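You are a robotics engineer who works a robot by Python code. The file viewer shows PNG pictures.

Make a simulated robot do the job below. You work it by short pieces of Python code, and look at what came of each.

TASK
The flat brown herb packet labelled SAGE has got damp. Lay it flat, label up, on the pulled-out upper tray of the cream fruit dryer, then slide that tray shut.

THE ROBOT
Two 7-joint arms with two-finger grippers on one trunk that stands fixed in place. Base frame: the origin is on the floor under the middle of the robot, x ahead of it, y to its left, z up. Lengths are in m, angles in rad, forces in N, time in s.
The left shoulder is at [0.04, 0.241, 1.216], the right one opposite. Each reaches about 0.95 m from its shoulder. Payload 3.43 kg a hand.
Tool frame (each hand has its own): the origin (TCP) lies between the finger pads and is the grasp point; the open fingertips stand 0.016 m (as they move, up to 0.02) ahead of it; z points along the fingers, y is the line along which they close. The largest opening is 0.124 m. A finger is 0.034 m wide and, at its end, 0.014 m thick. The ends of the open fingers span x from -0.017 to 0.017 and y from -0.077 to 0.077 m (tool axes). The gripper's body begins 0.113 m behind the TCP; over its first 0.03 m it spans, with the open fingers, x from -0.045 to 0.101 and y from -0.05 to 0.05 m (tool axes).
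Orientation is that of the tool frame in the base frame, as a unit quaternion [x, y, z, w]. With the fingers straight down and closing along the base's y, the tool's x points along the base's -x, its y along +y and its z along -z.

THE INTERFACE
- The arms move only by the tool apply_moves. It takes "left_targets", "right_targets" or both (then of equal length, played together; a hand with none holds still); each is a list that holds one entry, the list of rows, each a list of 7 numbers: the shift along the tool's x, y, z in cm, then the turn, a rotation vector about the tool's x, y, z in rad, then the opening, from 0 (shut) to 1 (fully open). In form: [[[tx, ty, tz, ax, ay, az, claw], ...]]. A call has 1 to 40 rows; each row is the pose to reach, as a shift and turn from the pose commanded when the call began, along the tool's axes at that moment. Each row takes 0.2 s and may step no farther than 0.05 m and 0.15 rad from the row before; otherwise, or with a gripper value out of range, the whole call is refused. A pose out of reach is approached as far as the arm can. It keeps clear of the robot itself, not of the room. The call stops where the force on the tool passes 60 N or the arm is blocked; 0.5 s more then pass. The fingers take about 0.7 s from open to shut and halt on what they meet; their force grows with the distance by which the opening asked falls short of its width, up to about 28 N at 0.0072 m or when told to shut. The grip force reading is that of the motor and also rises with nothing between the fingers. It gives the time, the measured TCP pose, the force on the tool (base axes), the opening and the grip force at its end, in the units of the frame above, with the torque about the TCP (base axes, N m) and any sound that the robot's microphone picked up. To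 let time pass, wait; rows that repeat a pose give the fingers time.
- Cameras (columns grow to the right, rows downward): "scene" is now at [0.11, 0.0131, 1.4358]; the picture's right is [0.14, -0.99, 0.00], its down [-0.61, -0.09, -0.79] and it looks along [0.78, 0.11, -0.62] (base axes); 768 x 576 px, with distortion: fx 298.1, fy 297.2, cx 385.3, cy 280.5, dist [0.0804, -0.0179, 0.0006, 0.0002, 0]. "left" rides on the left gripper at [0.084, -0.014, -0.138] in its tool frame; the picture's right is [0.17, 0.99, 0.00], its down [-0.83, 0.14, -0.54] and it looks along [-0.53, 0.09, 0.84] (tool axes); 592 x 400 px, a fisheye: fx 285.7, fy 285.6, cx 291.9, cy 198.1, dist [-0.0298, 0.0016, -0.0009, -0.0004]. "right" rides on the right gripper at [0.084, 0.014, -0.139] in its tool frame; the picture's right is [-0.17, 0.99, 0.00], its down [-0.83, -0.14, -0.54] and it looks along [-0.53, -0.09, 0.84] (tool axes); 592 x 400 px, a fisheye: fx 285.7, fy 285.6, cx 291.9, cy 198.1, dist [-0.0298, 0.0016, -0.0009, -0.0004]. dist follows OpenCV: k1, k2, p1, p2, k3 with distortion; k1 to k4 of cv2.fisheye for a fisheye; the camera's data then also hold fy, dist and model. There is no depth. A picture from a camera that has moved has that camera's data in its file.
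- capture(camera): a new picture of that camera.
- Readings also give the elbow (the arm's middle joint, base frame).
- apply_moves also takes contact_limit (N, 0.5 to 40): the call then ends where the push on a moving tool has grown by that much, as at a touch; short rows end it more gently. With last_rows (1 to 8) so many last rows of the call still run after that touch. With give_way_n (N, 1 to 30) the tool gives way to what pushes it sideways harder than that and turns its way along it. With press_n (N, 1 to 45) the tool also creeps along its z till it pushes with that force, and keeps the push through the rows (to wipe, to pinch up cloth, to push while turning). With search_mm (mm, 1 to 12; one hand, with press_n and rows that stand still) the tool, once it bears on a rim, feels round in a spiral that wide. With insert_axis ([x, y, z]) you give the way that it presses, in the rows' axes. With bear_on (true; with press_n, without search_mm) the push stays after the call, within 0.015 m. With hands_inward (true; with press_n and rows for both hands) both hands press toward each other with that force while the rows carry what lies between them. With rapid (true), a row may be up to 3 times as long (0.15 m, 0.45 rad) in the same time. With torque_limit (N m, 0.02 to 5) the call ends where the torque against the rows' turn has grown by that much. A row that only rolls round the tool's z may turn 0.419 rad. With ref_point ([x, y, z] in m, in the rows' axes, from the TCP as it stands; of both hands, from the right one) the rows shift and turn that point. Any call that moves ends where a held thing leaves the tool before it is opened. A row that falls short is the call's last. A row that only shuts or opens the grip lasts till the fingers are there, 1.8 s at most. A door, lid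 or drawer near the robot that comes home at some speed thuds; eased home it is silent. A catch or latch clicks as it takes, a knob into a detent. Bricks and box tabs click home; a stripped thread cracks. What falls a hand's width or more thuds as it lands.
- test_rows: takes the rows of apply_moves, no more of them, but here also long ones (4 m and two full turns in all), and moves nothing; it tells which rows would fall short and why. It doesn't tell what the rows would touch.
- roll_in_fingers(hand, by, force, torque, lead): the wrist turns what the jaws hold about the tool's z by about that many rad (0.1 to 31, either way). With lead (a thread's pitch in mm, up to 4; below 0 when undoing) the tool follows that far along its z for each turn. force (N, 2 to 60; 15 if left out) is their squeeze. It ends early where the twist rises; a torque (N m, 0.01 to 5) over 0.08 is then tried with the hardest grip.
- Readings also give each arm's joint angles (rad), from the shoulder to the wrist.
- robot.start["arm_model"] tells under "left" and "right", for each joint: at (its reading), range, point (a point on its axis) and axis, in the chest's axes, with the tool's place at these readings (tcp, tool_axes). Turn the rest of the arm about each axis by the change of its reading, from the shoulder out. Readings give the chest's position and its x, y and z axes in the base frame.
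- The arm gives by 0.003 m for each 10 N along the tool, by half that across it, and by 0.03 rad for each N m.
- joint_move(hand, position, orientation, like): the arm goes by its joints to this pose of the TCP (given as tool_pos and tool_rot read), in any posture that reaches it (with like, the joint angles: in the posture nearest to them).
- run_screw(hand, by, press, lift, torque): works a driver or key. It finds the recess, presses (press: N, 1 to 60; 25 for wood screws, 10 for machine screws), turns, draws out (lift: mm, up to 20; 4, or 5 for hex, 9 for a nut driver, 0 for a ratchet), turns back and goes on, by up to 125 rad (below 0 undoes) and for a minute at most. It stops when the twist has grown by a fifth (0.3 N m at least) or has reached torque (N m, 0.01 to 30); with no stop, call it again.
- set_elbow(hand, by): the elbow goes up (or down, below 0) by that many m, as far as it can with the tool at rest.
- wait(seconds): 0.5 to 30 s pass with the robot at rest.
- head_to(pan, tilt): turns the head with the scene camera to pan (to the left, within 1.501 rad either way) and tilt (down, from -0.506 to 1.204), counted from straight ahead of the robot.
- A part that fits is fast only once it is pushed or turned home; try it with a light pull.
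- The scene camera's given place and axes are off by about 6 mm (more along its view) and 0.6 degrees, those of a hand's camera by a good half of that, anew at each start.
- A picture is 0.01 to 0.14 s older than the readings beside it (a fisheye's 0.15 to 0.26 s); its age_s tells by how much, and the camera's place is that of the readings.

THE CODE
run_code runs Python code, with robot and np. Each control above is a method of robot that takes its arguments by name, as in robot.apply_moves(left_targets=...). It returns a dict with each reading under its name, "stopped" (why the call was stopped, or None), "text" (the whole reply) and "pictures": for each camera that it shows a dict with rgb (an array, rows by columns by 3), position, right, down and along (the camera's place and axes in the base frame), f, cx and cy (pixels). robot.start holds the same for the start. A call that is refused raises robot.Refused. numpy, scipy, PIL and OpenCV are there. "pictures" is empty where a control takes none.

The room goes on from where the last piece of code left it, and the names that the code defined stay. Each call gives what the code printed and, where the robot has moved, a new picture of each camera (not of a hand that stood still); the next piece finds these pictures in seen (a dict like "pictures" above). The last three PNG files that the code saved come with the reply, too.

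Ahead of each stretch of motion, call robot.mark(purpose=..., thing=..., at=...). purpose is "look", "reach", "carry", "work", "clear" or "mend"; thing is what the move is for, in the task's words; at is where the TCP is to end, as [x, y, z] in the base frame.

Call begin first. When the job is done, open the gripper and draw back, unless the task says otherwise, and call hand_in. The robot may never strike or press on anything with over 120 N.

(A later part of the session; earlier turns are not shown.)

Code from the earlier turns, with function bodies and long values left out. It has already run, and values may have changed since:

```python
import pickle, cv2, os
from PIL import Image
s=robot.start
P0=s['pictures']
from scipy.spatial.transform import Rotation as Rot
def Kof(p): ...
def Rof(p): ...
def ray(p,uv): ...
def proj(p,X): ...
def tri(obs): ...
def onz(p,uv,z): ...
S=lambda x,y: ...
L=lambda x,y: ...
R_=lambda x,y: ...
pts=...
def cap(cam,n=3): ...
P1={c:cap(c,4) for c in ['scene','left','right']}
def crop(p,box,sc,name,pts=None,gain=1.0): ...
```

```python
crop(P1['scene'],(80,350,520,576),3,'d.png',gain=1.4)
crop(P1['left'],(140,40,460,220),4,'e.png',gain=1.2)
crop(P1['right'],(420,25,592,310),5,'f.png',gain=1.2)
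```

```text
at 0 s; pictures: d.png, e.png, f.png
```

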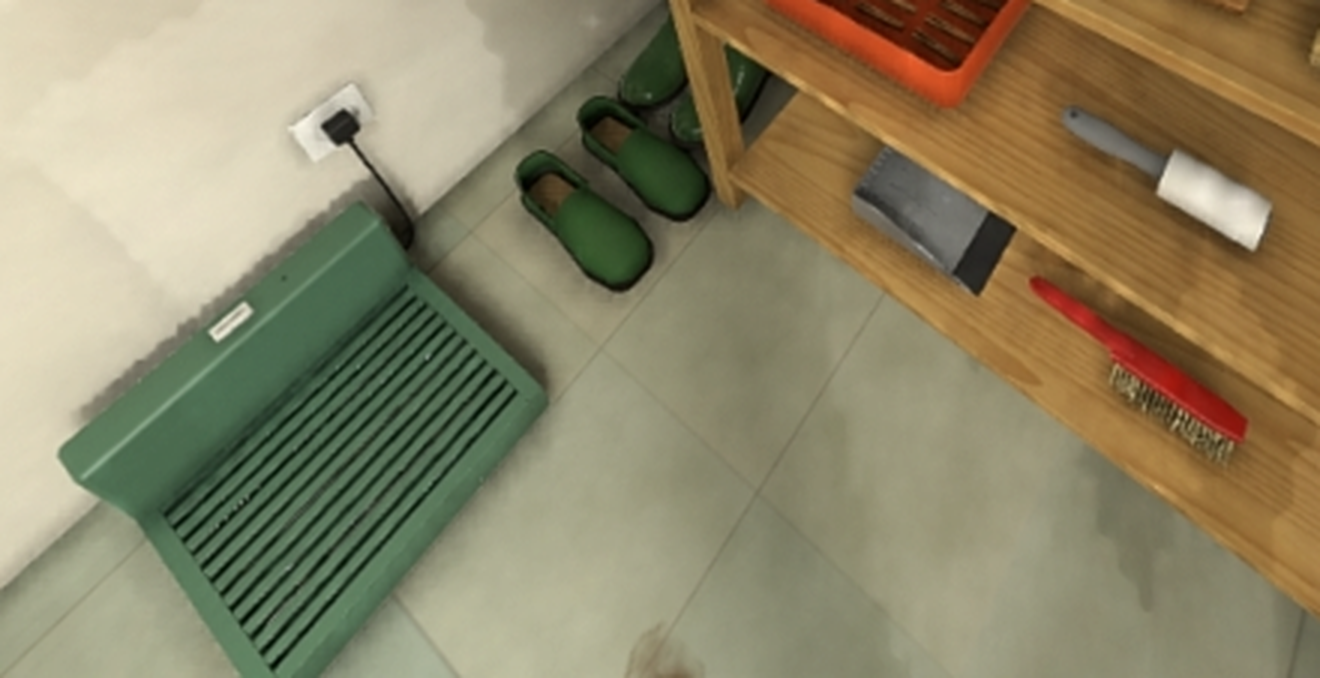

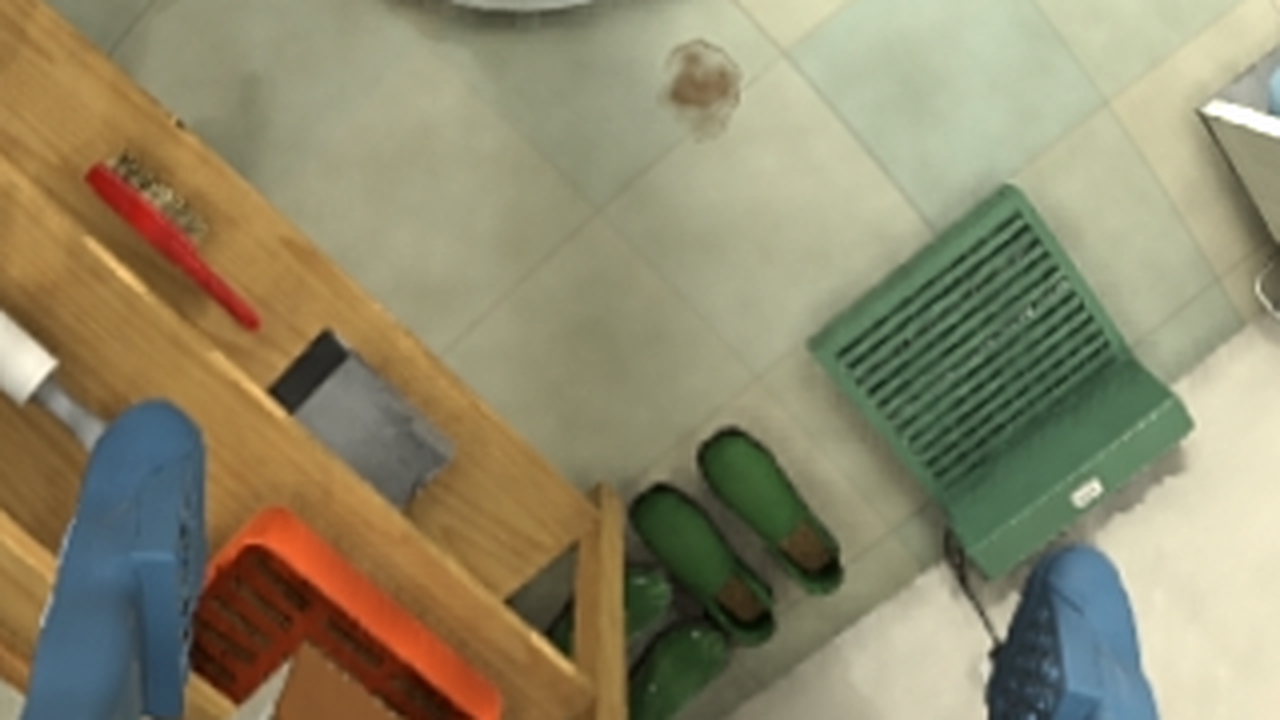

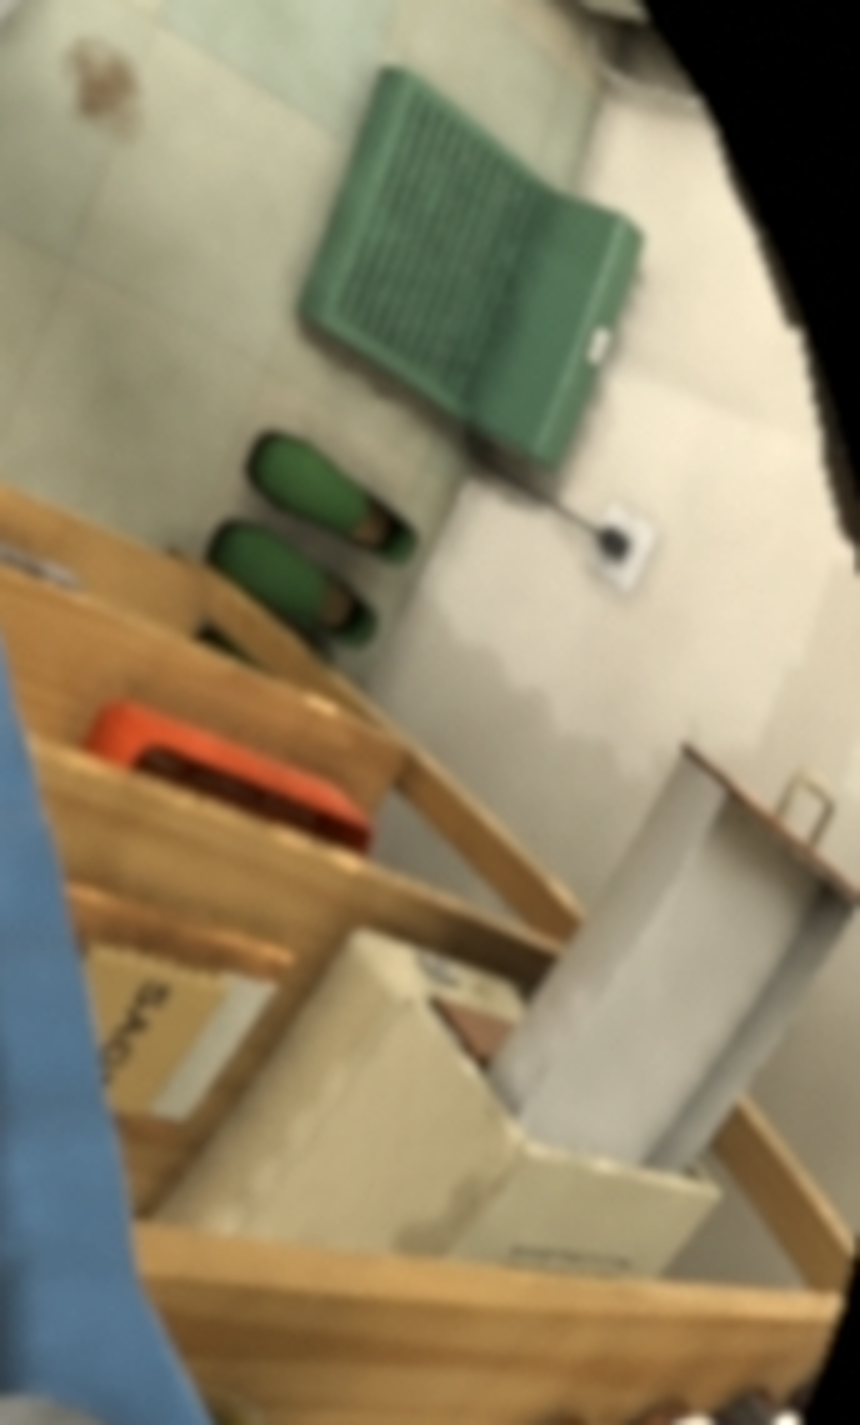

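```python
from scipy.optimize import least_squares
def mk(cam,x0,y0,sc,P=None):
    P=P1[cam] if P is None else P
    return lambda x,y:(cam,P,np.array((x0+x/sc-.5,y0+y/sc-.5)))
Sa=mk('scene',230,140,6);Sp=mk('scene',400,265,10);Sd=mk('scene',80,350,3);S4=mk('scene',250,180,4)
Lb=mk('left',150,180,6);Lc=mk('left',40,115,9);Le=mk('left',140,40,4);L2=mk('left',0,0,2)
Rf=mk('right',420,25,5);R2=mk('right',0,0,2);R5=mk('right',330,130,5)
def corr(p,e):
    q=dict(p);R=Rof(p);q['position']=np.array(p['position'])+R@e[:3];R=R@Rot.from_rotvec(e[3:]).as_matrix()
    q['right'],q['down'],q['along']=R.T;return q
# shelf frame: d (depth, into the shelf), u (to the left)
def W(th,d,u,z): return np.array([d*np.cos(th)-u*np.sin(th),d*np.sin(th)+u*np.cos(th),z])
par=dict(th=-.43,df=.55,zs=.87,zu=1.2,ts=.025,uL=.65,uR=-.7,zl=.55,
 thd=-.43,dd=.58,udR=.32,udL=.6,zd=1.055,dt=.38,utR=.34,utL=.59,ztt=1.04,ztb=.99,
 px=.68,py=-.11,pth=-.43,pw=.092,pl=.105,pz=.89,fz=.882,fl=.04,bz=.878)
def PK(v,a,b,z): return np.array([v['px'],v['py'],0])+W(v['pth'],a,b,z)
model=[
 (lambda v:PK(v,v['pw']/2,-v['pl']/2,v['pz']),[Sp(920,480),Lc(485,823)]),
 (lambda v:PK(v,-v['pw']/2,-v['pl']/2,v['pz']),[Sp(797,704),Lc(592,622)]),
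 (lambda v:PK(v,v['pw']/2,v['pl']/2,v['pz']),[Sp(535,330),Lc(747,1040),Rf(150,1113)]),
 (lambda v:PK(v,-v['pw']/2,v['pl']/2,v['pz']),[Sp(385,535),Lc(870,858),Rf(235,982)]),
 (lambda v:PK(v,v['pw']/2,v['pl']/2+v['fl'],v['fz']),[Sp(402,295),Lc(860,1110),Rf(183,1120)]),
 (lambda v:PK(v,-v['pw']/2,v['pl']/2+v['fl'],v['fz']),[Sp(240,495),Rf(277,985)]),
 (lambda v:W(v['thd'],v['dd'],v['udL'],v['zd']),[Sa(500,531),Lb(593,940),Rf(720,1190)]),
 (lambda v:W(v['thd'],v['dd'],v['udR'],v['zd']),[Sa(1042,728),Rf(522,1145)]),
 (lambda v:W(v['thd'],v['dt'],v['utR'],v['ztt']),[Sa(664,1060),Lb(352,238),Rf(733,785)]),
 (lambda v:W(v['thd'],v['dt'],v['utR'],v['ztb']),[Sa(673,1180),Lb(394,123),Rf(688,744)]),
 (lambda v:W(v['thd'],v['dt'],v['utL'],v['ztt']),[Lb(977,686)]),
 (lambda v:W(v['thd'],v['dt'],v['utL'],v['ztb']),[Lb(973,572)]),
 (lambda v:W(v['th'],v['df'],v['uL'],v['zu']),[Sa(210,180),Rf(845,1297)]),
 (lambda v:W(v['th'],v['df'],v['uL'],v['zu']-v['ts']),[Sa(222,232)]),
 (lambda v:W(v['th'],v['df'],v['uR'],v['zu']),[R2(53,364)]),
 (lambda v:W(v['th'],v['df'],v['uR'],v['zs']),[R2(274,205)]),
 (lambda v:W(v['th'],v['df'],v['uL'],v['zl']),[Sd(695,12),Lb(830,210),Rf(408,757)]),
]
free=[ # obs, z key or value
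 ([Sp(692,229),Lc(645,1113)],None),([Sp(997,340),Lc(442,943)],None),
 ([S4(1313,657),Lc(66,436),R5(115,512)],None),([S4(1127,589),Lc(268,640),R5(290,548)],None),
 ([Sp(945,880),Lc(522,450)],'bz'),([Sp(188,545),Rf(294,960)],'bz'),([Sp(1105,535),Lc(385,745)],'bz'),
 ([Sd(757,492),Le(598,211),Rf(68,266)],0.),([Sd(602,348),Le(757,377)],0.),
 ([Sd(230,322),Le(1086,493),Rf(599,346)],None),([Sd(340,127),Rf(614,543)],None),
 ([Sd(978,295),Le(328,328)],None),([Sd(1033,283),Le(256,326)],None),
 ([Sa(375,1052),Lb(698,328),Rf(803,778)],None),([Lb(838,430),Rf(830,805)],None),([Sa(440,1015),Lb(626,370)],None),
 ([L2(510,71),R2(778,77)],None),([L2(616,49),R2(848,27)],None),
]
lines=[ # (point on line, dir), obs
 (lambda v:(W(v['th'],v['df'],0,v['zu']-v['ts']),W(v['th'],0,1,0)),[Sa(700,372),Sa(1400,570),S4(1390,366),Lb(400,1108),Lb(700,1228),Rf(150,1222),Rf(660,1276),R2(600,485),R2(270,408),L2(120,530)]),
 (lambda v:(W(v['th'],v['df'],0,v['zu']),W(v['th'],0,1,0)),[Sa(1400,500),Sa(700,318),Lb(300,1120),R2(600,510),R2(270,432)]),
 (lambda v:(W(v['th'],v['df'],0,v['zs']-v['ts']),W(v['th'],0,1,0)),[Sp(200,828),Sp(0,730),Lc(1020,578),Rf(230,805),R2(480,240),R2(750,314)]),
 (lambda v:(W(v['th'],v['df'],v['uL'],0),np.array([0,0,1.])),[Sa(340,700),Lb(830,1200),Lb(833,760),Sd(733,170)]),
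]
model[12]=(model[12][0],[Sa(210,180)])
cams=['scene','left','right']
def solve():
    keys=list(par)
    X0=[tri([(o[1],o[2]) for o in ob])[0] for ob,z in free]
    x0=np.r_[np.zeros(18),[par[k] for k in keys],np.ravel(X0)]
    def res(x):
        E={c:x[6*i:6*i+6] for i,c in enumerate(cams)};v=dict(zip(keys,x[18:]));X=x[18+len(keys):].reshape(-1,3);r=[]
        cc={}
        def C(c,p):
            if id(p) not in cc: cc[id(p)]=corr(p,E[c])
            return cc[id(p)]
        for f,ob in model:
            for c,p,uv in ob: r+=list((proj(C(c,p),f(v))[0]-uv)/.5)
        for Xi,(ob,z) in zip(X,free):
            for c,p,uv in ob: r+=list((proj(C(c,p),Xi)[0]-uv)/.5)
            if z is not None: r.append((Xi[2]-(v[z] if isinstance(z,str) else z))/.001)
        for f,ob in lines:
            a,dd=f(v)
            for c,p,uv in ob:
                o,d=ray(C(c,p),uv);n=np.cross(a-o,dd);n/=np.linalg.norm(n);r.append(n@d*290/.7)
        for c in cams:
            k=1 if c=='scene' else .6
            r+=list(E[c][:3]/(.004*k))+list(E[c][3:]/(.007*k))
        return np.array(r)
    so=least_squares(res,x0,loss='soft_l1',x_scale=.01)
    x=so.x;sd=np.sqrt(np.diag(np.linalg.pinv(so.jac.T@so.jac)))
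    E={c:x[6*i:6*i+6] for i,c in enumerate(cams)};v=dict(zip(keys,x[18:]));X=x[18+len(keys):].reshape(-1,3)
    print(E);print({k:(round(float(v[k]),4),round(float(s),4)) for k,s in zip(keys,sd[18:])});print(np.round(so.fun,1))
    for Xi in X: print(Xi,W(-v['th'],*Xi))
    return E,v,X
E,V,XF=solve()
print(W(-V['th'],V['px'],V['py'],V['pz']))
```

```text
{'scene': array([ 0.0008,  0.0017, -0.0025, -0.0024, -0.0038,  0.002 ]), 'left': array([-0.0004,  0.0004,  0.0059, -0.0001,  0.004 , -0.0014]), 'right': array([ 0.0001,  0.0002, -0.0025, -0.0021,  0.0025,  0.0047])}
{'th': (-0.4401, 0.0041), 'df': (0.5461, 0.0032), 'zs': (0.8565, 0.0049), 'zu': (1.1968, 0.0031), 'ts': (0.0194, 0.0008), 'uL': (0.7067, 0.0071), 'uR': (-0.6103, 0.005), 'zl': (0.501, 0.0073), 'thd': (-0.4427, 0.0056), 'dd': (0.5722, 0.005), 'udR': (0.3305, 0.0043), 'udL': (0.6089, 0.0057), 'zd': (1.0584, 0.0041), 'dt': (0.3702, 0.004), 'utR': (0.3461, 0.0036), 'utL': (0.5988, 0.0058), 'ztt': (1.0431, 0.0047), 'ztb': (0.9914, 0.0052), 'px': (0.6897, 0.0039), 'py': (-0.1097, 0.0029), 'pth': (-0.4335, 0.0089), 'pw': (0.0971, 0.0013), 'pl': (0.1064, 0.0012), 'pz': (0.8817, 0.0039), 'fz': (0.8753, 0.004), 'fl': (0.0405, 0.0012), 'bz': (0.8689, 0.0044)}
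[-0.2 -0.9 -0.1 -0.1 -1.1  1.5 -1.  -0.4  0.1 -0.2  0.1  0.2 -1.3  0.7  0.   0.4  0.3  0.4  0.1  0.1 -0.5 -0.  -0.2 -0.5  2.5 -1.5  0.5 -0.1 -0.4
  1.2 -0.5  0.   0.2 -1.5 -0.9  0.5  0.5  0.3  2.9  1.4 -1.5  1.2 -0.1 -2.   3.3  5.   0.6 -1.   0.   0.5 -4.1 -0.4  0.5  0.3 -0.8 -0.1 -0.4 -0.
 -0.  -0.9 -0.5 -0.9  0.8  1.2 -0.8 -0.6  0.9  0.  -0.3 -1.4 -0.1  0.3 -0.2  0.3 -0.1  0.3 -0.2  0.3  0.6  0.   0.5  0.8  0.2 -0.4  0.5 -1.6  0.6
 -0.1 -0.  -0.9 -0.1  0.5 -0.3  0.5  0.   0.  -0.6 -0.2 -0.6 -0.   0.  -0.2  0.1 -0.2 -0.   0.9  0.3  0.5  1.   0.3 -0.3  0.  -0.2  0.4 -0.5  0.6
  0.   0.2  0.1  0.4 -0.2  0.1  0.4  0.   0.2  0.1  0.3 -0.2  0.3 -0.3  0.4  0.2 -0.3  0.3 -0.3  0.6 -0.1  0.2  0.5  0.1 -1.1 -0.2  0.6 -0.2 -1.3
  0.3 -1.7  0.4 -1.   0.2 -0.7  0.   0.8  0.  -0.  -0.   0.  -0.1  0.4  0.6  0.4  1.3  0.9 -0.2 -0.5  0.2 -3.   1.7  0.2  0.1 -0.6 -0.6 -0.1 -0.3
 -0.1 -1.6  0.1  1.3 -0.8 -1.8 -1.7  0.7  0.2  0.4 -0.6 -0.3 -0.5  0.3 -0.2  0.2  2.4 -0.   0.9 -0.3  0.   0.1 -1.  -0.5  0.6  1.1]
[ 0.8265 -0.1315  0.8658] [0.8037 0.2331 0.8658]
[ 0.7876 -0.2122  0.8662] [0.8029 0.1436 0.8662]
[ 0.6454 -0.3655  0.8695] [ 0.7396 -0.0557  0.8695]
[ 0.6872 -0.2735  0.8704] [0.7382 0.0453 0.8704]
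[ 0.5874 -0.1703  0.8689] [0.604  0.0962 0.8689]
[0.6716 0.009  0.8689] [0.6038 0.2943 0.8689]
[ 0.7101 -0.227   0.8689] [0.7392 0.0971 0.8689]
[0.4554 0.2738 0.    ] [0.2953 0.4417 0.    ]
[0.5821 0.542  0.    ] [0.2957 0.7383 0.    ]
[0.4857 0.92   0.219 ] [0.0474 1.0393 0.219 ]
[0.691  0.8899 0.3105] [0.246  1.0995 0.3105]
[0.671  0.0168 0.1222] [0.5999 0.301  0.1222]
[ 0.6657 -0.0536  0.1959] [0.6251 0.2351 0.1959]
[0.4956 0.2538 1.0222] [0.3402 0.4408 1.0222]
[0.5206 0.3056 1.0191] [0.3408 0.4983 1.0191]
[0.514  0.2387 1.0255] [0.3634 0.4349 1.0255]
[0.2373 0.019  0.0439] [0.2066 0.1183 0.0439]
[0.1041 0.223  0.0456] [-0.0008  0.2461  0.0456]
[0.6707 0.1946 0.8817]
at 0 s; pictures: none, as the robot has not moved
```

```python
TH=V['th'];RS=Rot.from_euler('z',TH).as_matrix()
B=lambda d,u,z:RS@np.array([d,u,z]);SF=lambda X:np.array(X)@RS
AM=s['arm_model'];CH=np.array([0,0,1.2152])
def fk(q,h='right'):
    m=AM[h];R=np.eye(3);t=np.zeros(3);P=[];A=[]
    for i in range(7):
        p=np.array(m['point'][i]);a=np.array(m['axis'][i]);a=a/np.linalg.norm(a)
        P.append(R@p+t+CH);A.append(R@a)
        Ri=Rot.from_rotvec(a*(q[i]-m['at'][i])).as_matrix()
        t=t+R@(p-Ri@p);R=R@Ri
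    return R@np.array(m['tcp'])+t+CH,R@np.array(m['tool_axes']).T,np.array(P),np.array(A)
def ik(p,R,q0,h='right',ez=None,it=100):
    q=np.array(q0,float);rg=np.array(AM[h]['range'])
    for k in range(it):
        x,Rx,P,A=fk(q,h);e=np.r_[p-x,.3*Rot.from_matrix(R@Rx.T).as_rotvec()]
        J=np.r_[np.cross(A,x-P).T,.3*A.T]
        if ez is not None:
            e=np.r_[e,ez-P[3,2]];J=np.r_[J,[np.r_[np.cross(A[:3],P[3]-P[:3])[:,2],0,0,0,0]]]
        if np.linalg.norm(e)<1e-5:break
        dq=J.T@np.linalg.solve(J@J.T+1e-4*np.eye(len(e)),e);dq*=min(1,.3/np.abs(dq).max())
        q=np.clip(q+dq,rg[:,0],rg[:,1])
    return q,np.linalg.norm(e)
def ori(head,lean,camup=False):
    # head: direction (deg, shelf frame) toward which the fingers point; lean from vertical
    a=np.radians(head);l=np.radians(lean);hd=np.array([np.cos(a),np.sin(a),0])
    z=hd*np.sin(l)+np.array([0,0,-np.cos(l)]);x=-(hd*np.cos(l)+np.array([0,0,np.sin(l)]))
    if camup:x=-x
    return RS@np.array([x,np.cross(z,x),z]).T
q0=np.array(s['right_joint angles']);print(SF(fk(q0)[2]),SF(fk(q0)[0]), SF(s['left_tool_pos']))
rng=np.random.default_rng(0);rg=np.array(AM['right']['range'])
for cu in (False,True):
  for nm,p,hd,ez in [('pre',B(.44,.17,.97),90,1.05),('grasp',B(.671,.195,.888),90,1.03),('place90',B(.46,.45,1.015),90,1.1),('place0',B(.46,.47,1.015),0,1.1)]:
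    sols=[]
    for i in range(25):
        q,e=ik(p,ori(hd,40,cu),rng.uniform(rg[:,0],rg[:,1]),ez=ez,it=60)
        if e<1e-4 and not any(np.abs(q-a).max()<.05 for a in sols):sols.append(q)
    print(cu,nm)
    for q in sols:print('  ',q.round(2),SF(fk(q)[2][3]).round(3),SF(fk(q)[2][5]).round(3))
```

```text
[[ 0.1079 -0.1353  1.2152]
 [ 0.139  -0.2013  1.2152]
 [ 0.2108 -0.1311  1.2599]
 [ 0.3902  0.0096  1.3814]
 [ 0.4207 -0.0827  1.4351]
 [ 0.4356 -0.2959  1.5091]
 [ 0.4357 -0.296   1.454 ]] [ 0.436  -0.2959  1.264 ] [0.1533 0.3043 1.2573]
False pre
   [ 0.9   0.73 -0.97  2.2  -2.42  1.47  2.84] [ 0.451 -0.304  1.05 ] [0.44  0.012 1.158]
   [ 0.9   0.73 -0.97  2.2   1.57 -1.47  0.55] [ 0.451 -0.304  1.05 ] [0.44  0.012 1.158]
False grasp
   [ 0.92  0.47 -0.79  1.27 -2.25  1.43  2.06] [ 0.456 -0.215  1.03 ] [0.671 0.037 1.076]
   [ 0.92  0.47 -0.79  1.27  1.71 -1.43 -0.26] [ 0.456 -0.215  1.03 ] [0.671 0.037 1.076]
False place90
   [ 1.21 -0.01 -1.08  1.33  1.47 -1.46  0.45] [ 0.44  -0.025  1.1  ] [0.46  0.292 1.203]
   [ 1.21 -0.01 -1.08  1.33 -2.51  1.46  2.75] [ 0.44  -0.025  1.1  ] [0.46  0.292 1.203]
False place0
True pre
   [ 0.9   0.73 -0.97  2.2  -2.42  1.47 -0.3 ] [ 0.451 -0.304  1.05 ] [0.44  0.012 1.158]
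   [ 0.9   0.73 -0.97  2.2   1.57 -1.47 -2.59] [ 0.451 -0.304  1.05 ] [0.44  0.012 1.158]
True grasp
   [ 0.92  0.47 -0.79  1.27 -2.25  1.43 -1.08] [ 0.456 -0.215  1.03 ] [0.671 0.037 1.076]
   [ 0.92  0.47 -0.79  1.27  1.71 -1.43  2.88] [ 0.456 -0.215  1.03 ] [0.671 0.038 1.076]
True place90
   [ 1.21 -0.01 -1.08  1.33 -2.51  1.46 -0.4 ] [ 0.44  -0.025  1.1  ] [0.46  0.292 1.203]
   [ 1.21 -0.01 -1.08  1.33  1.47 -1.46 -2.7 ] [ 0.44  -0.025  1.1  ] [0.46  0.292 1.203]
True place0
at 0 s; pictures: none, as the robot has not moved
```

```python
from scipy.spatial.transform import Slerp
from scipy.interpolate import CubicSpline,PchipInterpolator
CMD={h:(np.array(s[h+'_tool_pos']),Rot.from_quat(s[h+'_tool_rot']).as_matrix(),1.0) for h in ('left','right')}
def torows(h,poses):
    p0,R0,_=CMD[h]
    return [[*map(float,(R0.T@(p-p0))*100),*map(float,Rot.from_matrix(R0.T@R).as_rotvec()),float(g)] for p,R,g in poses]
def line(a,b,n,ease=True,ctrl=None):
    sl=Slerp([0,1],Rot.from_matrix([a[1],b[1]]));out=[]
    for i in range(1,n+1):
        t=i/n
        if ease:t=.4*t+.6*(3*t*t-2*t**3)
        t=min(t,1)
        p=a[0]*(1-t)+b[0]*t if ctrl is None else (1-t)**2*a[0]+2*t*(1-t)*ctrl+t*t*b[0]
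        out.append((p,sl(t).as_matrix(),a[2]*(1-t)+b[2]*t))
    return out
pre=(B(.44,.19,.96),ori(90,45,True),1.)
qp,e=ik(pre[0],pre[1],[.9,.73,-.97,2.2,-2.42,1.47,-.3],ez=1.08);print(qp,e)
def show(q,h='right'):
    x,R,P,A=fk(q,h);print(q.round(2),'tcp',SF(x).round(3),'cam',SF(x+R@[.101,0,-.13]).round(3),'wr',SF(P[5]).round(3),'el',SF(P[3]).round(3))
for t in np.linspace(0,1,11):show(q0+(qp-q0)*t)
po=line(CMD['right'],pre,20,ctrl=B(.37,-.05,1.12));q=q0
print()
for p,R,g in po:
    q,e=ik(p,R,q);show(q)
r=robot.test_rows(right_targets=[torows('right',po)]);print(r)
```

```text
[ 1.0252  0.7847 -1.1915  2.1777 -2.3469  1.1571 -0.1299] 3.650485884974838e-07
[ 2.01 -0.3   1.06  2.01 -0.07  2.45  0.26] tcp [ 0.436 -0.296  1.264] cam [ 0.344 -0.339  1.394] wr [ 0.436 -0.296  1.509] el [0.39  0.01  1.381]
[ 1.91 -0.2   0.84  2.03 -0.29  2.32  0.22] tcp [ 0.334 -0.339  1.299] cam [ 0.278 -0.341  1.454] wr [ 0.404 -0.3    1.53 ] el [ 0.422 -0.014  1.357]
[ 1.81 -0.09  0.61  2.04 -0.52  2.19  0.18] tcp [ 0.238 -0.326  1.354] cam [ 0.231 -0.3    1.516] wr [ 0.379 -0.281  1.549] el [ 0.449 -0.04   1.328]
[ 1.72  0.02  0.39  2.06 -0.75  2.06  0.14] tcp [ 0.171 -0.257  1.411] cam [ 0.212 -0.224  1.567] wr [ 0.364 -0.242  1.56 ] el [ 0.471 -0.067  1.296]
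[ 1.62  0.13  0.16  2.08 -0.98  1.93  0.1 ] tcp [ 0.146 -0.15   1.45 ] cam [ 0.225 -0.129  1.592] wr [ 0.362 -0.189  1.558] el [ 0.488 -0.095  1.263]
[ 1.52  0.24 -0.07  2.09 -1.21  1.8   0.06] tcp [ 0.165 -0.027  1.454] cam [ 0.264 -0.031  1.586] wr [ 0.373 -0.127  1.537] el [ 0.499 -0.126  1.228]
[ 1.42  0.35 -0.29  2.11 -1.43  1.67  0.02] tcp [0.22  0.088 1.415] cam [0.318 0.057 1.543] wr [ 0.392 -0.067  1.494] el [ 0.503 -0.159  1.192]
[ 1.32  0.46 -0.52  2.13 -1.66  1.54 -0.01] tcp [0.292 0.174 1.334] cam [0.373 0.126 1.469] wr [ 0.416 -0.016  1.428] el [ 0.502 -0.194  1.159]
[ 1.22  0.57 -0.74  2.14 -1.89  1.42 -0.05] tcp [0.362 0.22  1.222] cam [0.418 0.169 1.368] wr [0.436 0.019 1.341] el [ 0.495 -0.232  1.128]
[ 1.12  0.68 -0.97  2.16 -2.12  1.29 -0.09] tcp [0.416 0.224 1.092] cam [0.443 0.183 1.249] wr [0.446 0.031 1.24 ] el [ 0.481 -0.271  1.101]
[ 1.03  0.78 -1.19  2.18 -2.35  1.16 -0.13] tcp [0.44 0.19 0.96] cam [0.44  0.169 1.123] wr [0.44  0.017 1.133] el [ 0.462 -0.312  1.08 ]

[ 1.99 -0.33  1.07  2.03 -0.09  2.48  0.29] tcp [ 0.433 -0.285  1.257] cam [ 0.342 -0.325  1.388] wr [ 0.438 -0.288  1.502] el [0.388 0.017 1.375]
[ 1.97 -0.36  1.08  2.06 -0.13  2.51  0.33] tcp [ 0.429 -0.269  1.248] cam [ 0.339 -0.306  1.381] wr [ 0.44  -0.276  1.492] el [0.383 0.028 1.366]
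[ 1.95 -0.4   1.09  2.09 -0.18  2.56  0.39] tcp [ 0.425 -0.249  1.236] cam [ 0.336 -0.282  1.371] wr [ 0.442 -0.263  1.48 ] el [0.377 0.041 1.356]
[ 1.85 -0.4   1.04  2.12 -0.35  2.79  0.25] tcp [ 0.42  -0.231  1.222] cam [ 0.333 -0.259  1.36 ] wr [ 0.444 -0.253  1.465] el [0.386 0.046 1.328]
[ 1.84 -0.4   1.07  2.15 -0.43  2.86  0.31] tcp [ 0.412 -0.222  1.205] cam [ 0.33  -0.243  1.346] wr [ 0.445 -0.258  1.445] el [0.389 0.047 1.321]
[ 1.85 -0.4   1.15  2.2  -0.42  2.86  0.48] tcp [ 0.406 -0.214  1.186] cam [ 0.329 -0.228  1.331] wr [ 0.445 -0.268  1.422] el [0.389 0.046 1.322]
[ 1.86 -0.4   1.23  2.24 -0.39  2.86  0.66] tcp [ 0.402 -0.203  1.166] cam [ 0.332 -0.211  1.315] wr [ 0.443 -0.277  1.396] el [0.389 0.045 1.325]
[ 1.88 -0.4   1.33  2.29 -0.32  2.86  0.86] tcp [ 0.403 -0.188  1.146] cam [ 0.34  -0.193  1.298] wr [ 0.441 -0.284  1.368] el [0.389 0.044 1.328]
[ 1.89 -0.4   1.43  2.33 -0.24  2.86  1.06] tcp [ 0.408 -0.171  1.125] cam [ 0.353 -0.175  1.28 ] wr [ 0.439 -0.287  1.339] el [0.388 0.043 1.331]
[ 1.9  -0.4   1.52  2.37 -0.12  2.86  1.25] tcp [ 0.416 -0.153  1.105] cam [ 0.369 -0.158  1.263] wr [ 0.436 -0.287  1.309] el [0.389 0.043 1.33 ]
[ 1.97 -0.4   1.7   2.4   0.16  2.69  1.62] tcp [ 0.427 -0.127  1.086] cam [ 0.389 -0.14   1.245] wr [ 0.437 -0.282  1.276] el [0.382 0.04  1.348]
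[ 2.68 -0.4   2.57  2.32  0.76  1.54  2.73] tcp [ 0.427 -0.012  1.089] cam [ 0.384 -0.019  1.248] wr [ 0.461 -0.143  1.293] el [ 0.245 -0.01   1.511]
[ 2.62 -0.4   2.57  2.33  0.91  1.55  2.79] tcp [0.444 0.003 1.076] cam [ 0.406 -0.005  1.236] wr [ 0.463 -0.143  1.273] el [ 0.261 -0.003  1.499]
[ 2.56 -0.4   2.57  2.34  1.05  1.55  2.86] tcp [0.462 0.015 1.065] cam [0.428 0.004 1.226] wr [ 0.464 -0.142  1.253] el [0.276 0.004 1.488]
[ 2.5  -0.4   2.57  2.34  1.18  1.56  2.92] tcp [0.482 0.022 1.054] cam [0.451 0.009 1.215] wr [ 0.465 -0.142  1.236] el [0.289 0.01  1.476]
[ 2.45 -0.4   2.57  2.34  1.31  1.56  2.98] tcp [0.501 0.026 1.044] cam [0.472 0.011 1.206] wr [ 0.465 -0.141  1.22 ] el [0.3   0.016 1.465]
[ 2.41 -0.4   2.57  2.34  1.42  1.55  3.  ] tcp [0.519 0.026 1.036] cam [0.487 0.01  1.197] wr [ 0.465 -0.141  1.207] el [0.309 0.02  1.454]
[ 2.39 -0.4   2.57  2.34  1.52  1.53  3.  ] tcp [0.536 0.023 1.03 ] cam [0.498 0.008 1.19 ] wr [ 0.465 -0.141  1.198] el [0.315 0.023 1.448]
[ 2.37 -0.4   2.57  2.34  1.6   1.5   3.  ] tcp [0.55  0.016 1.027] cam [0.506 0.006 1.185] wr [ 0.465 -0.142  1.194] el [0.318 0.024 1.444]
[ 2.37 -0.4   2.57  2.34  1.66  1.46  3.  ] tcp [0.56  0.01  1.026] cam [0.511 0.003 1.183] wr [ 0.464 -0.142  1.193] el [0.318 0.024 1.444]
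{'stopped': None, 'text': 'right hand would fall short: row 5, 6, 7, 8, 9, 10, 11, 12, 13, 14, 15, 16, 17, 18, 19, 20 (row 5: joint 2, 6 at its end (1 is at the shoulder); short by 0.028 m and 0.105 rad; another posture of the arm reaches the last pose)', 'right hand would fall short': 'row 5, 6, 7, 8, 9, 10, 11, 12, 13, 14, 15, 16, 17, 18, 19, 20 (row 5: joint 2, 6 at its end (1 is at the shoulder); short by 0.028 m and 0.105 rad; another posture of the arm reaches the last pose)', 'pictures': {}}
at 0 s; pictures: scene
```

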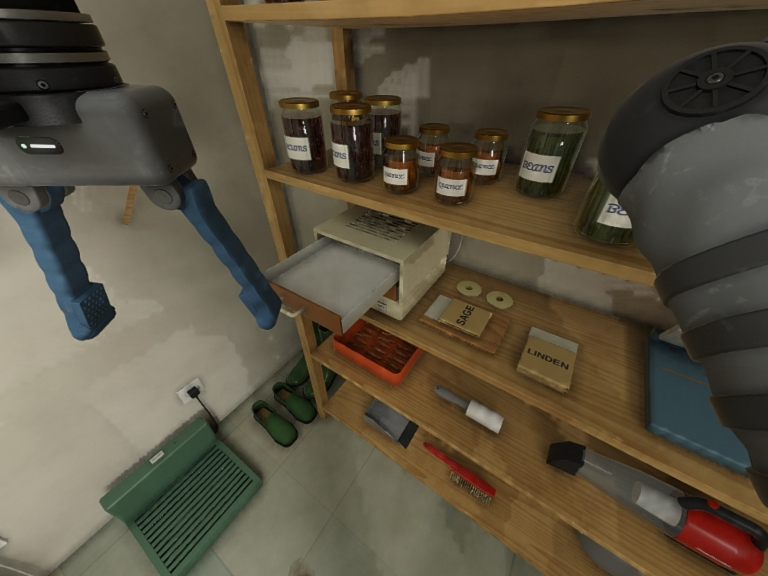

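```python
PC={c:corr(P1[c],E[c]) for c in cams}
def sph(p,img,X,r,sc,col):
    o=np.array(p['position']);v=X-o;D=np.linalg.norm(v);v/=D
    if r>=D:return
    a=np.cross(v,[0,0,1.]);a/=np.linalg.norm(a);b=np.cross(v,a);an=np.arcsin(r/D)
    ts=np.linspace(0,6.283,90);ds=np.array([v*np.cos(an)+np.sin(an)*(a*np.cos(t)+b*np.sin(t)) for t in ts])
    ds=ds[ds@p['along']>.45]
    if len(ds):
        for u in proj(p,o+ds):cv2.circle(img,(int(u[0]*sc),int(u[1]*sc)),1,col,-1)
img=cv2.resize(np.clip(P1['scene']['rgb']*1.5,0,255).astype(np.uint8),None,fx=2,fy=2)
x,R,P,A=fk(q0)
for r_,c in((.002,(255,255,255)),(.05,(255,0,0)),(.06,(0,255,0)),(.07,(0,255,255))):sph(PC['scene'],img,P[3],r_,2,c)
qL=np.array(s['left_joint angles']);x,R,P,A=fk(qL,'left')
for z in (-.16,-.18,-.2):
  for r_,c in((.04,(255,0,0)),(.05,(0,255,0))):
    for u in proj(PC['scene'],[x+R@[r_*np.cos(t),r_*np.sin(t),z] for t in np.linspace(0,6.28,60)]):cv2.circle(img,(int(u[0]*2),int(u[1]*2)),1,c,-1)
Image.fromarray(img).save('a.png')
```

```text
at 0 s; pictures: a.png
```

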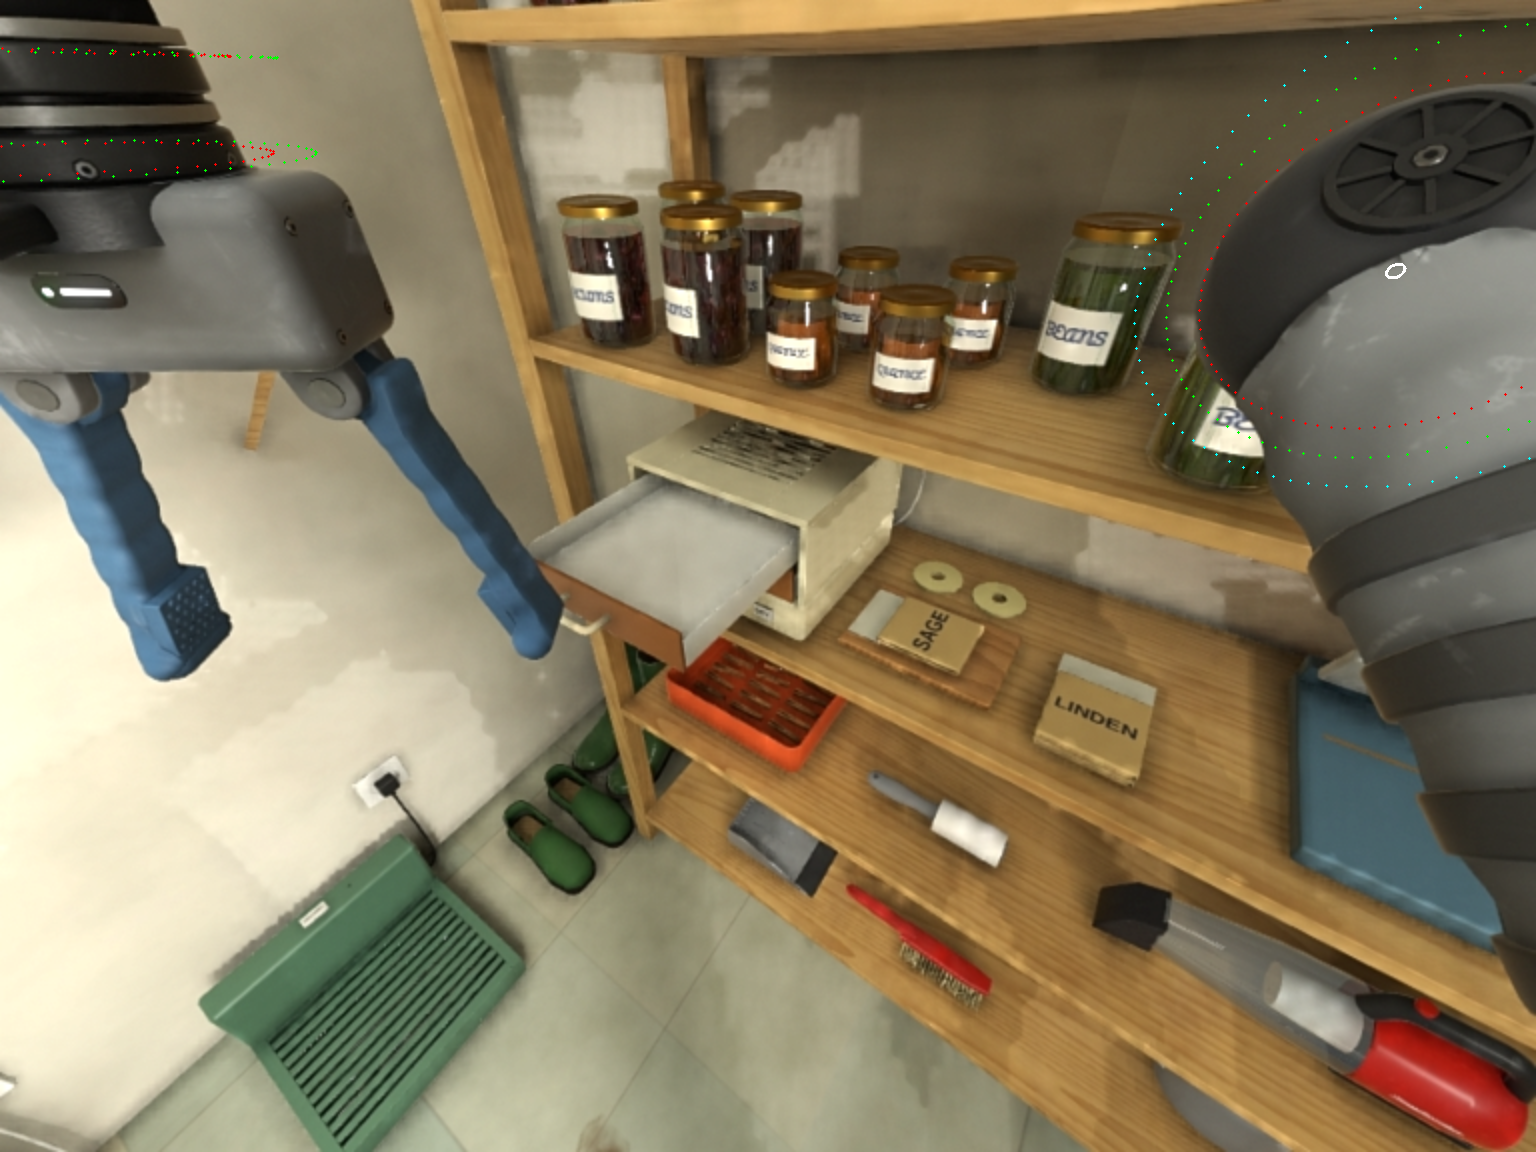

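```python
crop(P1['scene'],(40,250,300,350),6,'a.png',gain=1.8)
crop(P1['left'],(145,130,215,240),10,'b.png',gain=1.5)
crop(P1['left'],(375,165,445,275),10,'c.png',gain=1.5)
```

```text
at 0 s; pictures: a.png, b.png, c.png
```

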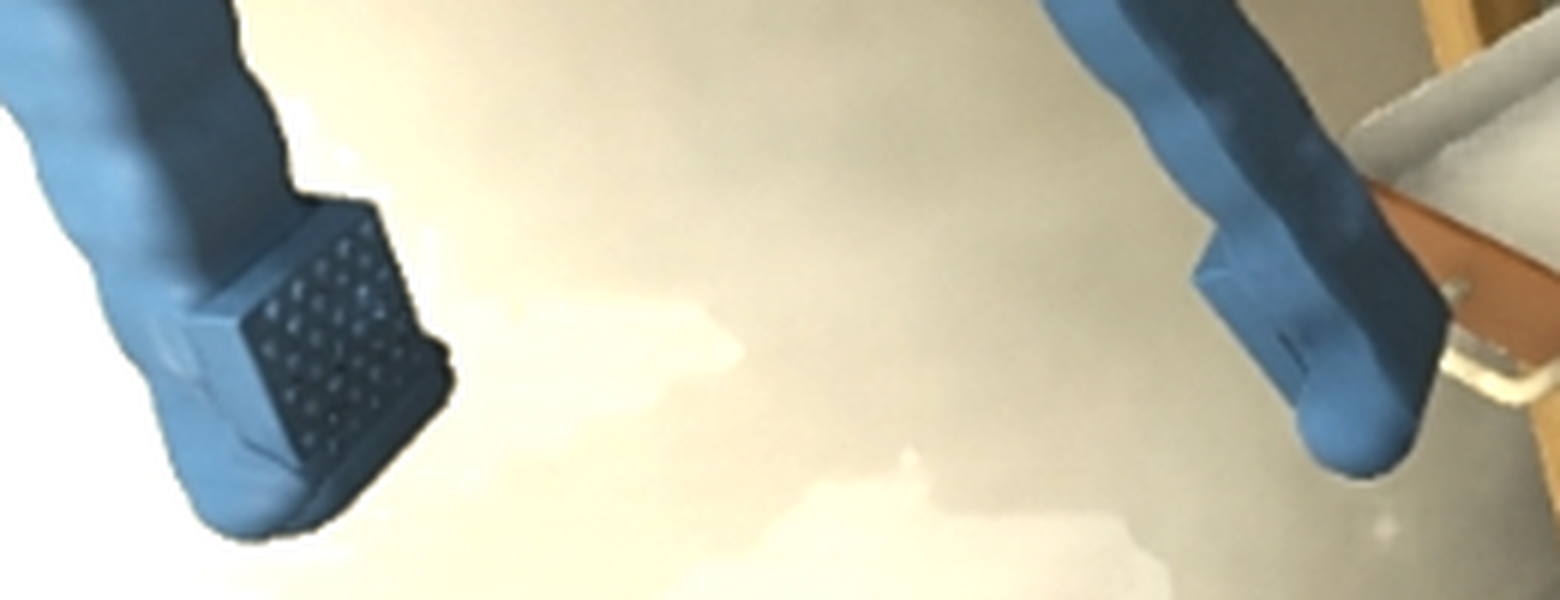

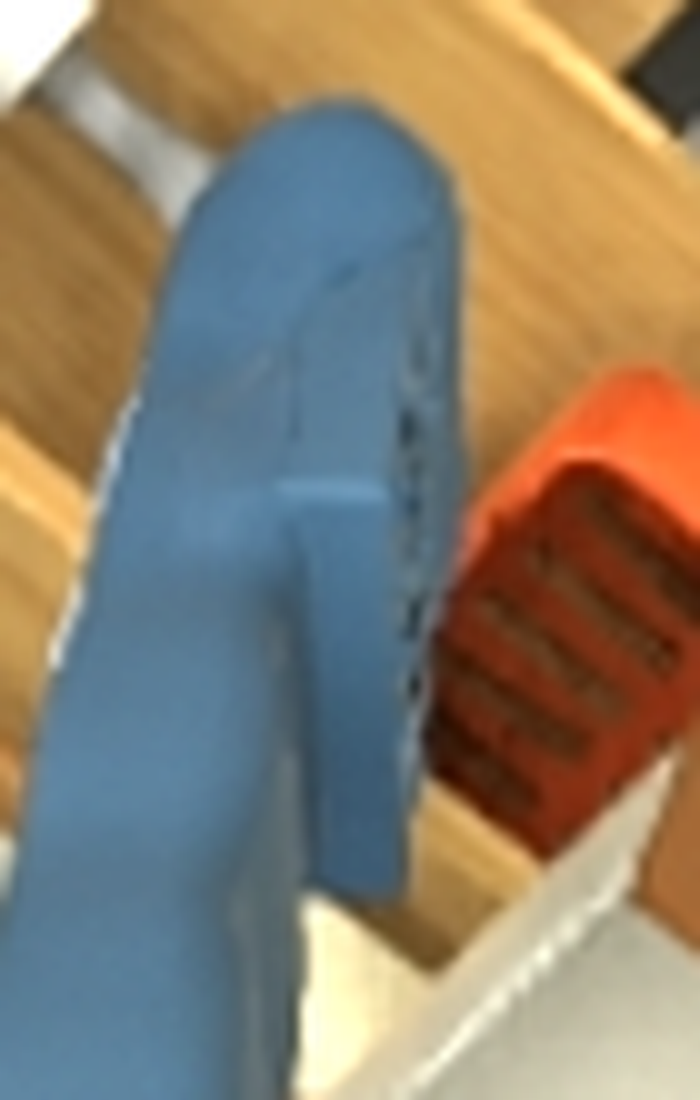

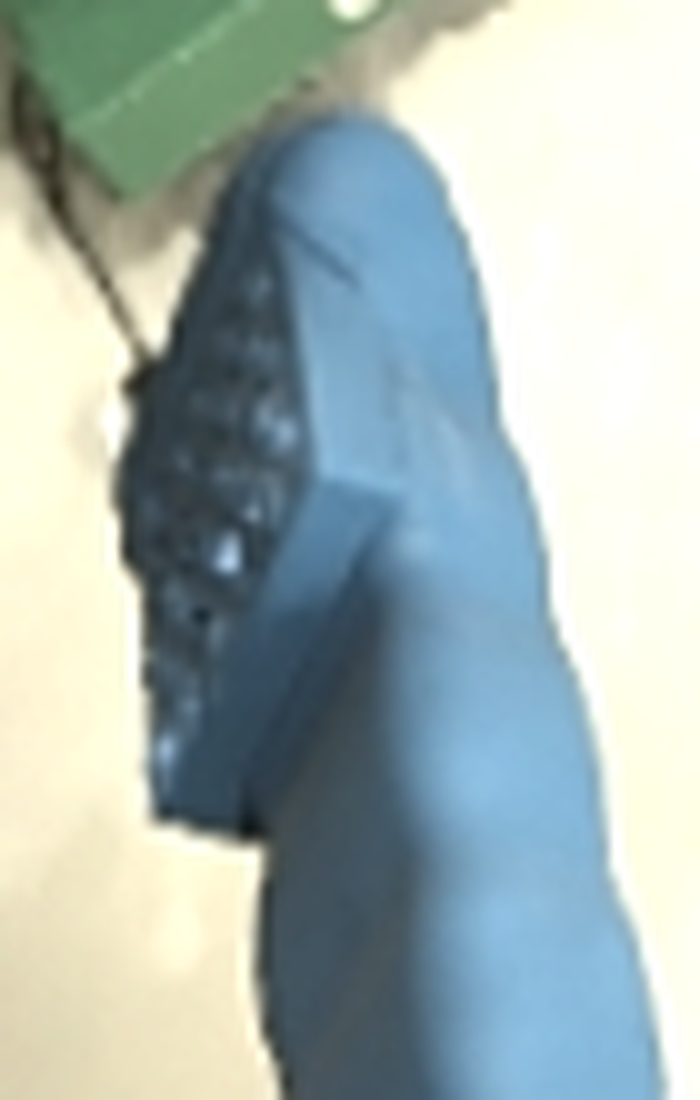

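```python
pL,RL,_=CMD['left']
Sx=mk('scene',40,250,6,PC['scene']);Lx=mk('left',375,165,10,PC['left']);Ly=mk('left',145,130,10,PC['left'])
for ob in ([Sx(238,320),Lx(315,477)],[Sx(377,205),Lx(155,820)],[Sx(305,468),Lx(272,215)],[Sx(1193,277),Ly(392,488)]):
    X,e=tri([o[1:] for o in ob]);print(RL.T@(X-pL),e)
def spheres(q,h='right'):
    x,R,P,A=fk(q,h);S_=[]
    for t in (.6,.8):S_.append([*(P[1]+(P[3]-P[1])*t),.055])
    for t in np.linspace(0,1,7):S_.append([*(P[3]+(P[5]-P[3])*t),.052 if t<.8 else .06])
    for v,r in (((0,0,-.19),.04),((0,.02,-.135),.045),((0,-.02,-.135),.045),((.08,0,-.138),.035),((0,.068,0),.02),((0,-.068,0),.02),((0,.05,-.06),.02),((0,-.05,-.06),.02)):S_.append([*(x+R@v),r])
    return np.array(S_),x,P
boxes=[((.546,-.7,1.177),(1,.75,1.197)),((.59,-.7,1.197),(1,.75,1.5)),((.546,-.7,1.51),(1,.75,1.54)),((.546,-.7,.837),(1,.75,.857)),((.572,.33,.857),(.87,.61,1.058)),((.37,.346,.99),(.58,.6,1.043)),((.546,-.66,0),(.6,-.61,2))]
def boxd(S_,boxes=boxes):
    C=SF(S_[:,:3]);return np.min([np.linalg.norm(np.maximum(0,np.maximum(np.array(a)-C,C-np.array(b))),axis=1)-S_[:,3] for a,b in boxes],0)
SL=spheres(qL,'left')[0];BODY=np.array([[.02,0,1.47,.13],[0,0,1.25,.15],[0,0,1.1,.15],[0,0,.95,.15]]);OB=np.r_[SL,BODY]
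def selfd(S_,OB=OB):return (np.linalg.norm(S_[:,None,:3]-OB[None,:,:3],axis=2)-S_[:,None,3]-OB[None,:,3]).min(1)
def seg(qa,qb,n=10):
    cl=[];sf=[];xs=[];ws=[]
    for t in np.linspace(0,1,n+1):
        S_,x,P=spheres(qa+(qb-qa)*t);cl.append(boxd(S_).min());sf.append(selfd(S_[2:]).min());xs.append(x);ws.append(P[5])
    xs=np.array(xs);d=xs[-1]-xs[0];tt=np.clip((xs-xs[0])@d/(d@d),0,1);dev=np.linalg.norm(xs-xs[0]-tt[:,None]*d,axis=1)
    return np.array(cl),np.array(sf),dev,np.linalg.norm(np.diff(xs,axis=0),axis=1).sum(),np.linalg.norm(np.diff(ws,axis=0),axis=1).sum(),min(xs[0,2],xs[-1,2])-xs[:,2].min()
import time
pre=(B(.45,.17,.945),ori(90,42,True),1.)
qp,e=ik(pre[0],pre[1],qp,ez=1.0);show(qp);print(e)
def resid(qm):
    r=[]
    for a,b in((q0,qm),(qm,qp)):
        cl,sf,dev,l,lw,sk=seg(a,b,7)
        r+=[*(100*np.maximum(0,.028-cl)),*(50*np.maximum(0,.05-sf)),*(30*np.maximum(0,dev-.14)),l*2,lw,*(.12*(b-a)),30*max(0,sk-.02)]
    return np.array(r)
t0=time.time()
for ini in ((q0+qp)/2+[0,-.4,0,0,0,0,0],(q0+qp)/2+[.9,0,0,0,0,0,0]):
    so=least_squares(resid,np.clip(ini,rg[:,0]+.11,rg[:,1]-.11),bounds=(rg[:,0]+.1,rg[:,1]-.1),max_nfev=25)
    print(so.cost,time.time()-t0);qm=so.x
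    for a,b in((q0,qm),(qm,qp)):
        cl,sf,dev,l,lw,sk=seg(a,b,20);print(cl.min(),sf.min(),dev.max(),l,sk)
        for t in np.linspace(0,1,5):show(a+(b-a)*t)
```

```text
[ 0.0088  0.0587 -0.02  ] [0.0005, 0.0005]
[-0.0172  0.0604 -0.0177] [0.0004, 0.0004]
[0.0113 0.0634 0.0042] [0.0009, 0.0009]
[ 0.0105 -0.0548 -0.0211] [0.0005, 0.0005]
[ 0.7   0.67 -0.81  2.17 -2.51  1.51 -0.45] tcp [0.45  0.17  0.945] cam [0.45  0.158 1.109] wr [0.45  0.006 1.127] el [ 0.42  -0.302  1.   ]
1.4252944873662604e-07
0.8611191128252912 0.558072566986084
0.026947719440617406 0.07749257295479584 0.10694582687921168 0.3958599951101114 0.0
[ 2.01 -0.3   1.06  2.01 -0.07  2.45  0.26] tcp [ 0.436 -0.296  1.264] cam [ 0.344 -0.339  1.394] wr [ 0.436 -0.296  1.509] el [0.39  0.01  1.381]
[ 1.67 -0.17  0.85  2.09 -0.45  2.51  0.12] tcp [ 0.334 -0.308  1.248] cam [ 0.308 -0.307  1.411] wr [ 0.45  -0.286  1.463] el [ 0.448 -0.011  1.273]
[ 1.34 -0.05  0.64  2.16 -0.84  2.56 -0.01] tcp [ 0.268 -0.257  1.268] cam [ 0.311 -0.228  1.424] wr [ 0.462 -0.254  1.418] el [ 0.468 -0.048  1.155]
[ 1.    0.08  0.43  2.24 -1.23  2.62 -0.14] tcp [ 0.249 -0.168  1.264] cam [ 0.344 -0.128  1.392] wr [ 0.471 -0.206  1.36 ] el [ 0.449 -0.103  1.043]
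[ 0.66  0.21  0.23  2.32 -1.61  2.67 -0.27] tcp [ 0.249 -0.082  1.201] cam [ 0.374 -0.037  1.298] wr [ 0.469 -0.156  1.279] el [ 0.395 -0.173  0.953]
0.02687250164662311 0.06427392371085275 0.0821862002041543 0.45416863789252504 0.0
[ 0.66  0.21  0.23  2.32 -1.61  2.67 -0.27] tcp [ 0.249 -0.082  1.201] cam [ 0.374 -0.037  1.298] wr [ 0.469 -0.156  1.279] el [ 0.395 -0.173  0.953]
[ 0.67  0.33 -0.03  2.28 -1.84  2.38 -0.31] tcp [0.282 0.028 1.177] cam [0.405 0.041 1.286] wr [ 0.469 -0.098  1.274] el [ 0.407 -0.204  0.964]
[ 0.68  0.44 -0.29  2.24 -2.06  2.09 -0.36] tcp [0.332 0.113 1.114] cam [0.431 0.103 1.245] wr [ 0.465 -0.046  1.245] el [ 0.415 -0.236  0.975]
[ 0.69  0.56 -0.55  2.2  -2.28  1.8  -0.4 ] tcp [0.393 0.161 1.031] cam [0.448 0.143 1.185] wr [ 0.458 -0.009  1.195] el [ 0.419 -0.268  0.987]
[ 0.7   0.67 -0.81  2.17 -2.51  1.51 -0.45] tcp [0.45  0.17  0.945] cam [0.45  0.158 1.109] wr [0.45  0.006 1.127] el [ 0.42  -0.302  1.   ]
1.1134384753073476 1.1245849132537842
0.026789838133942236 0.08638303351646315 0.14038524090571483 0.4320775212287355 0.0
[ 2.01 -0.3   1.06  2.01 -0.07  2.45  0.26] tcp [ 0.436 -0.296  1.264] cam [ 0.344 -0.339  1.394] wr [ 0.436 -0.296  1.509] el [0.39  0.01  1.381]
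[ 1.88  0.03  0.66  2.11 -0.39  2.52  0.11] tcp [ 0.299 -0.352  1.291] cam [ 0.223 -0.333  1.435] wr [ 0.342 -0.338  1.532] el [ 0.461 -0.084  1.349]
[ 1.74  0.37  0.25  2.21 -0.72  2.59 -0.03] tcp [ 0.21  -0.303  1.311] cam [ 0.175 -0.233  1.456] wr [ 0.287 -0.289  1.544] el [ 0.496 -0.187  1.304]
[ 1.61  0.71 -0.16  2.31 -1.04  2.66 -0.17] tcp [ 0.202 -0.226  1.292] cam [ 0.218 -0.121  1.418] wr [ 0.3   -0.205  1.516] el [ 0.492 -0.293  1.258]
[ 1.48  1.04 -0.56  2.41 -1.37  2.74 -0.31] tcp [ 0.235 -0.195  1.222] cam [ 0.301 -0.073  1.31 ] wr [ 0.356 -0.15   1.43 ] el [ 0.452 -0.395  1.223]
0.02650995800854644 0.07726745656010867 0.028334370256752443 0.5112554068400792 0.0
[ 1.48  1.04 -0.56  2.41 -1.37  2.74 -0.31] tcp [ 0.235 -0.195  1.222] cam [ 0.301 -0.073  1.31 ] wr [ 0.356 -0.15   1.43 ] el [ 0.452 -0.395  1.223]
[ 1.28  0.95 -0.62  2.35 -1.65  2.43 -0.35] tcp [ 0.299 -0.08   1.159] cam [0.365 0.007 1.282] wr [ 0.409 -0.105  1.377] el [ 0.466 -0.365  1.175]
[ 1.09  0.86 -0.68  2.29 -1.94  2.13 -0.38] tcp [0.363 0.023 1.091] cam [0.418 0.073 1.237] wr [ 0.445 -0.062  1.305] el [ 0.466 -0.339  1.119]
[ 0.9   0.76 -0.74  2.23 -2.22  1.82 -0.42] tcp [0.417 0.107 1.017] cam [0.449 0.122 1.178] wr [ 0.459 -0.025  1.219] el [ 0.451 -0.318  1.059]
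[ 0.7   0.67 -0.81  2.17 -2.51  1.51 -0.45] tcp [0.45  0.17  0.945] cam [0.45  0.158 1.109] wr [0.45  0.006 1.127] el [ 0.42  -0.302  1.   ]
at 0 s; pictures: none, as the robot has not moved
```

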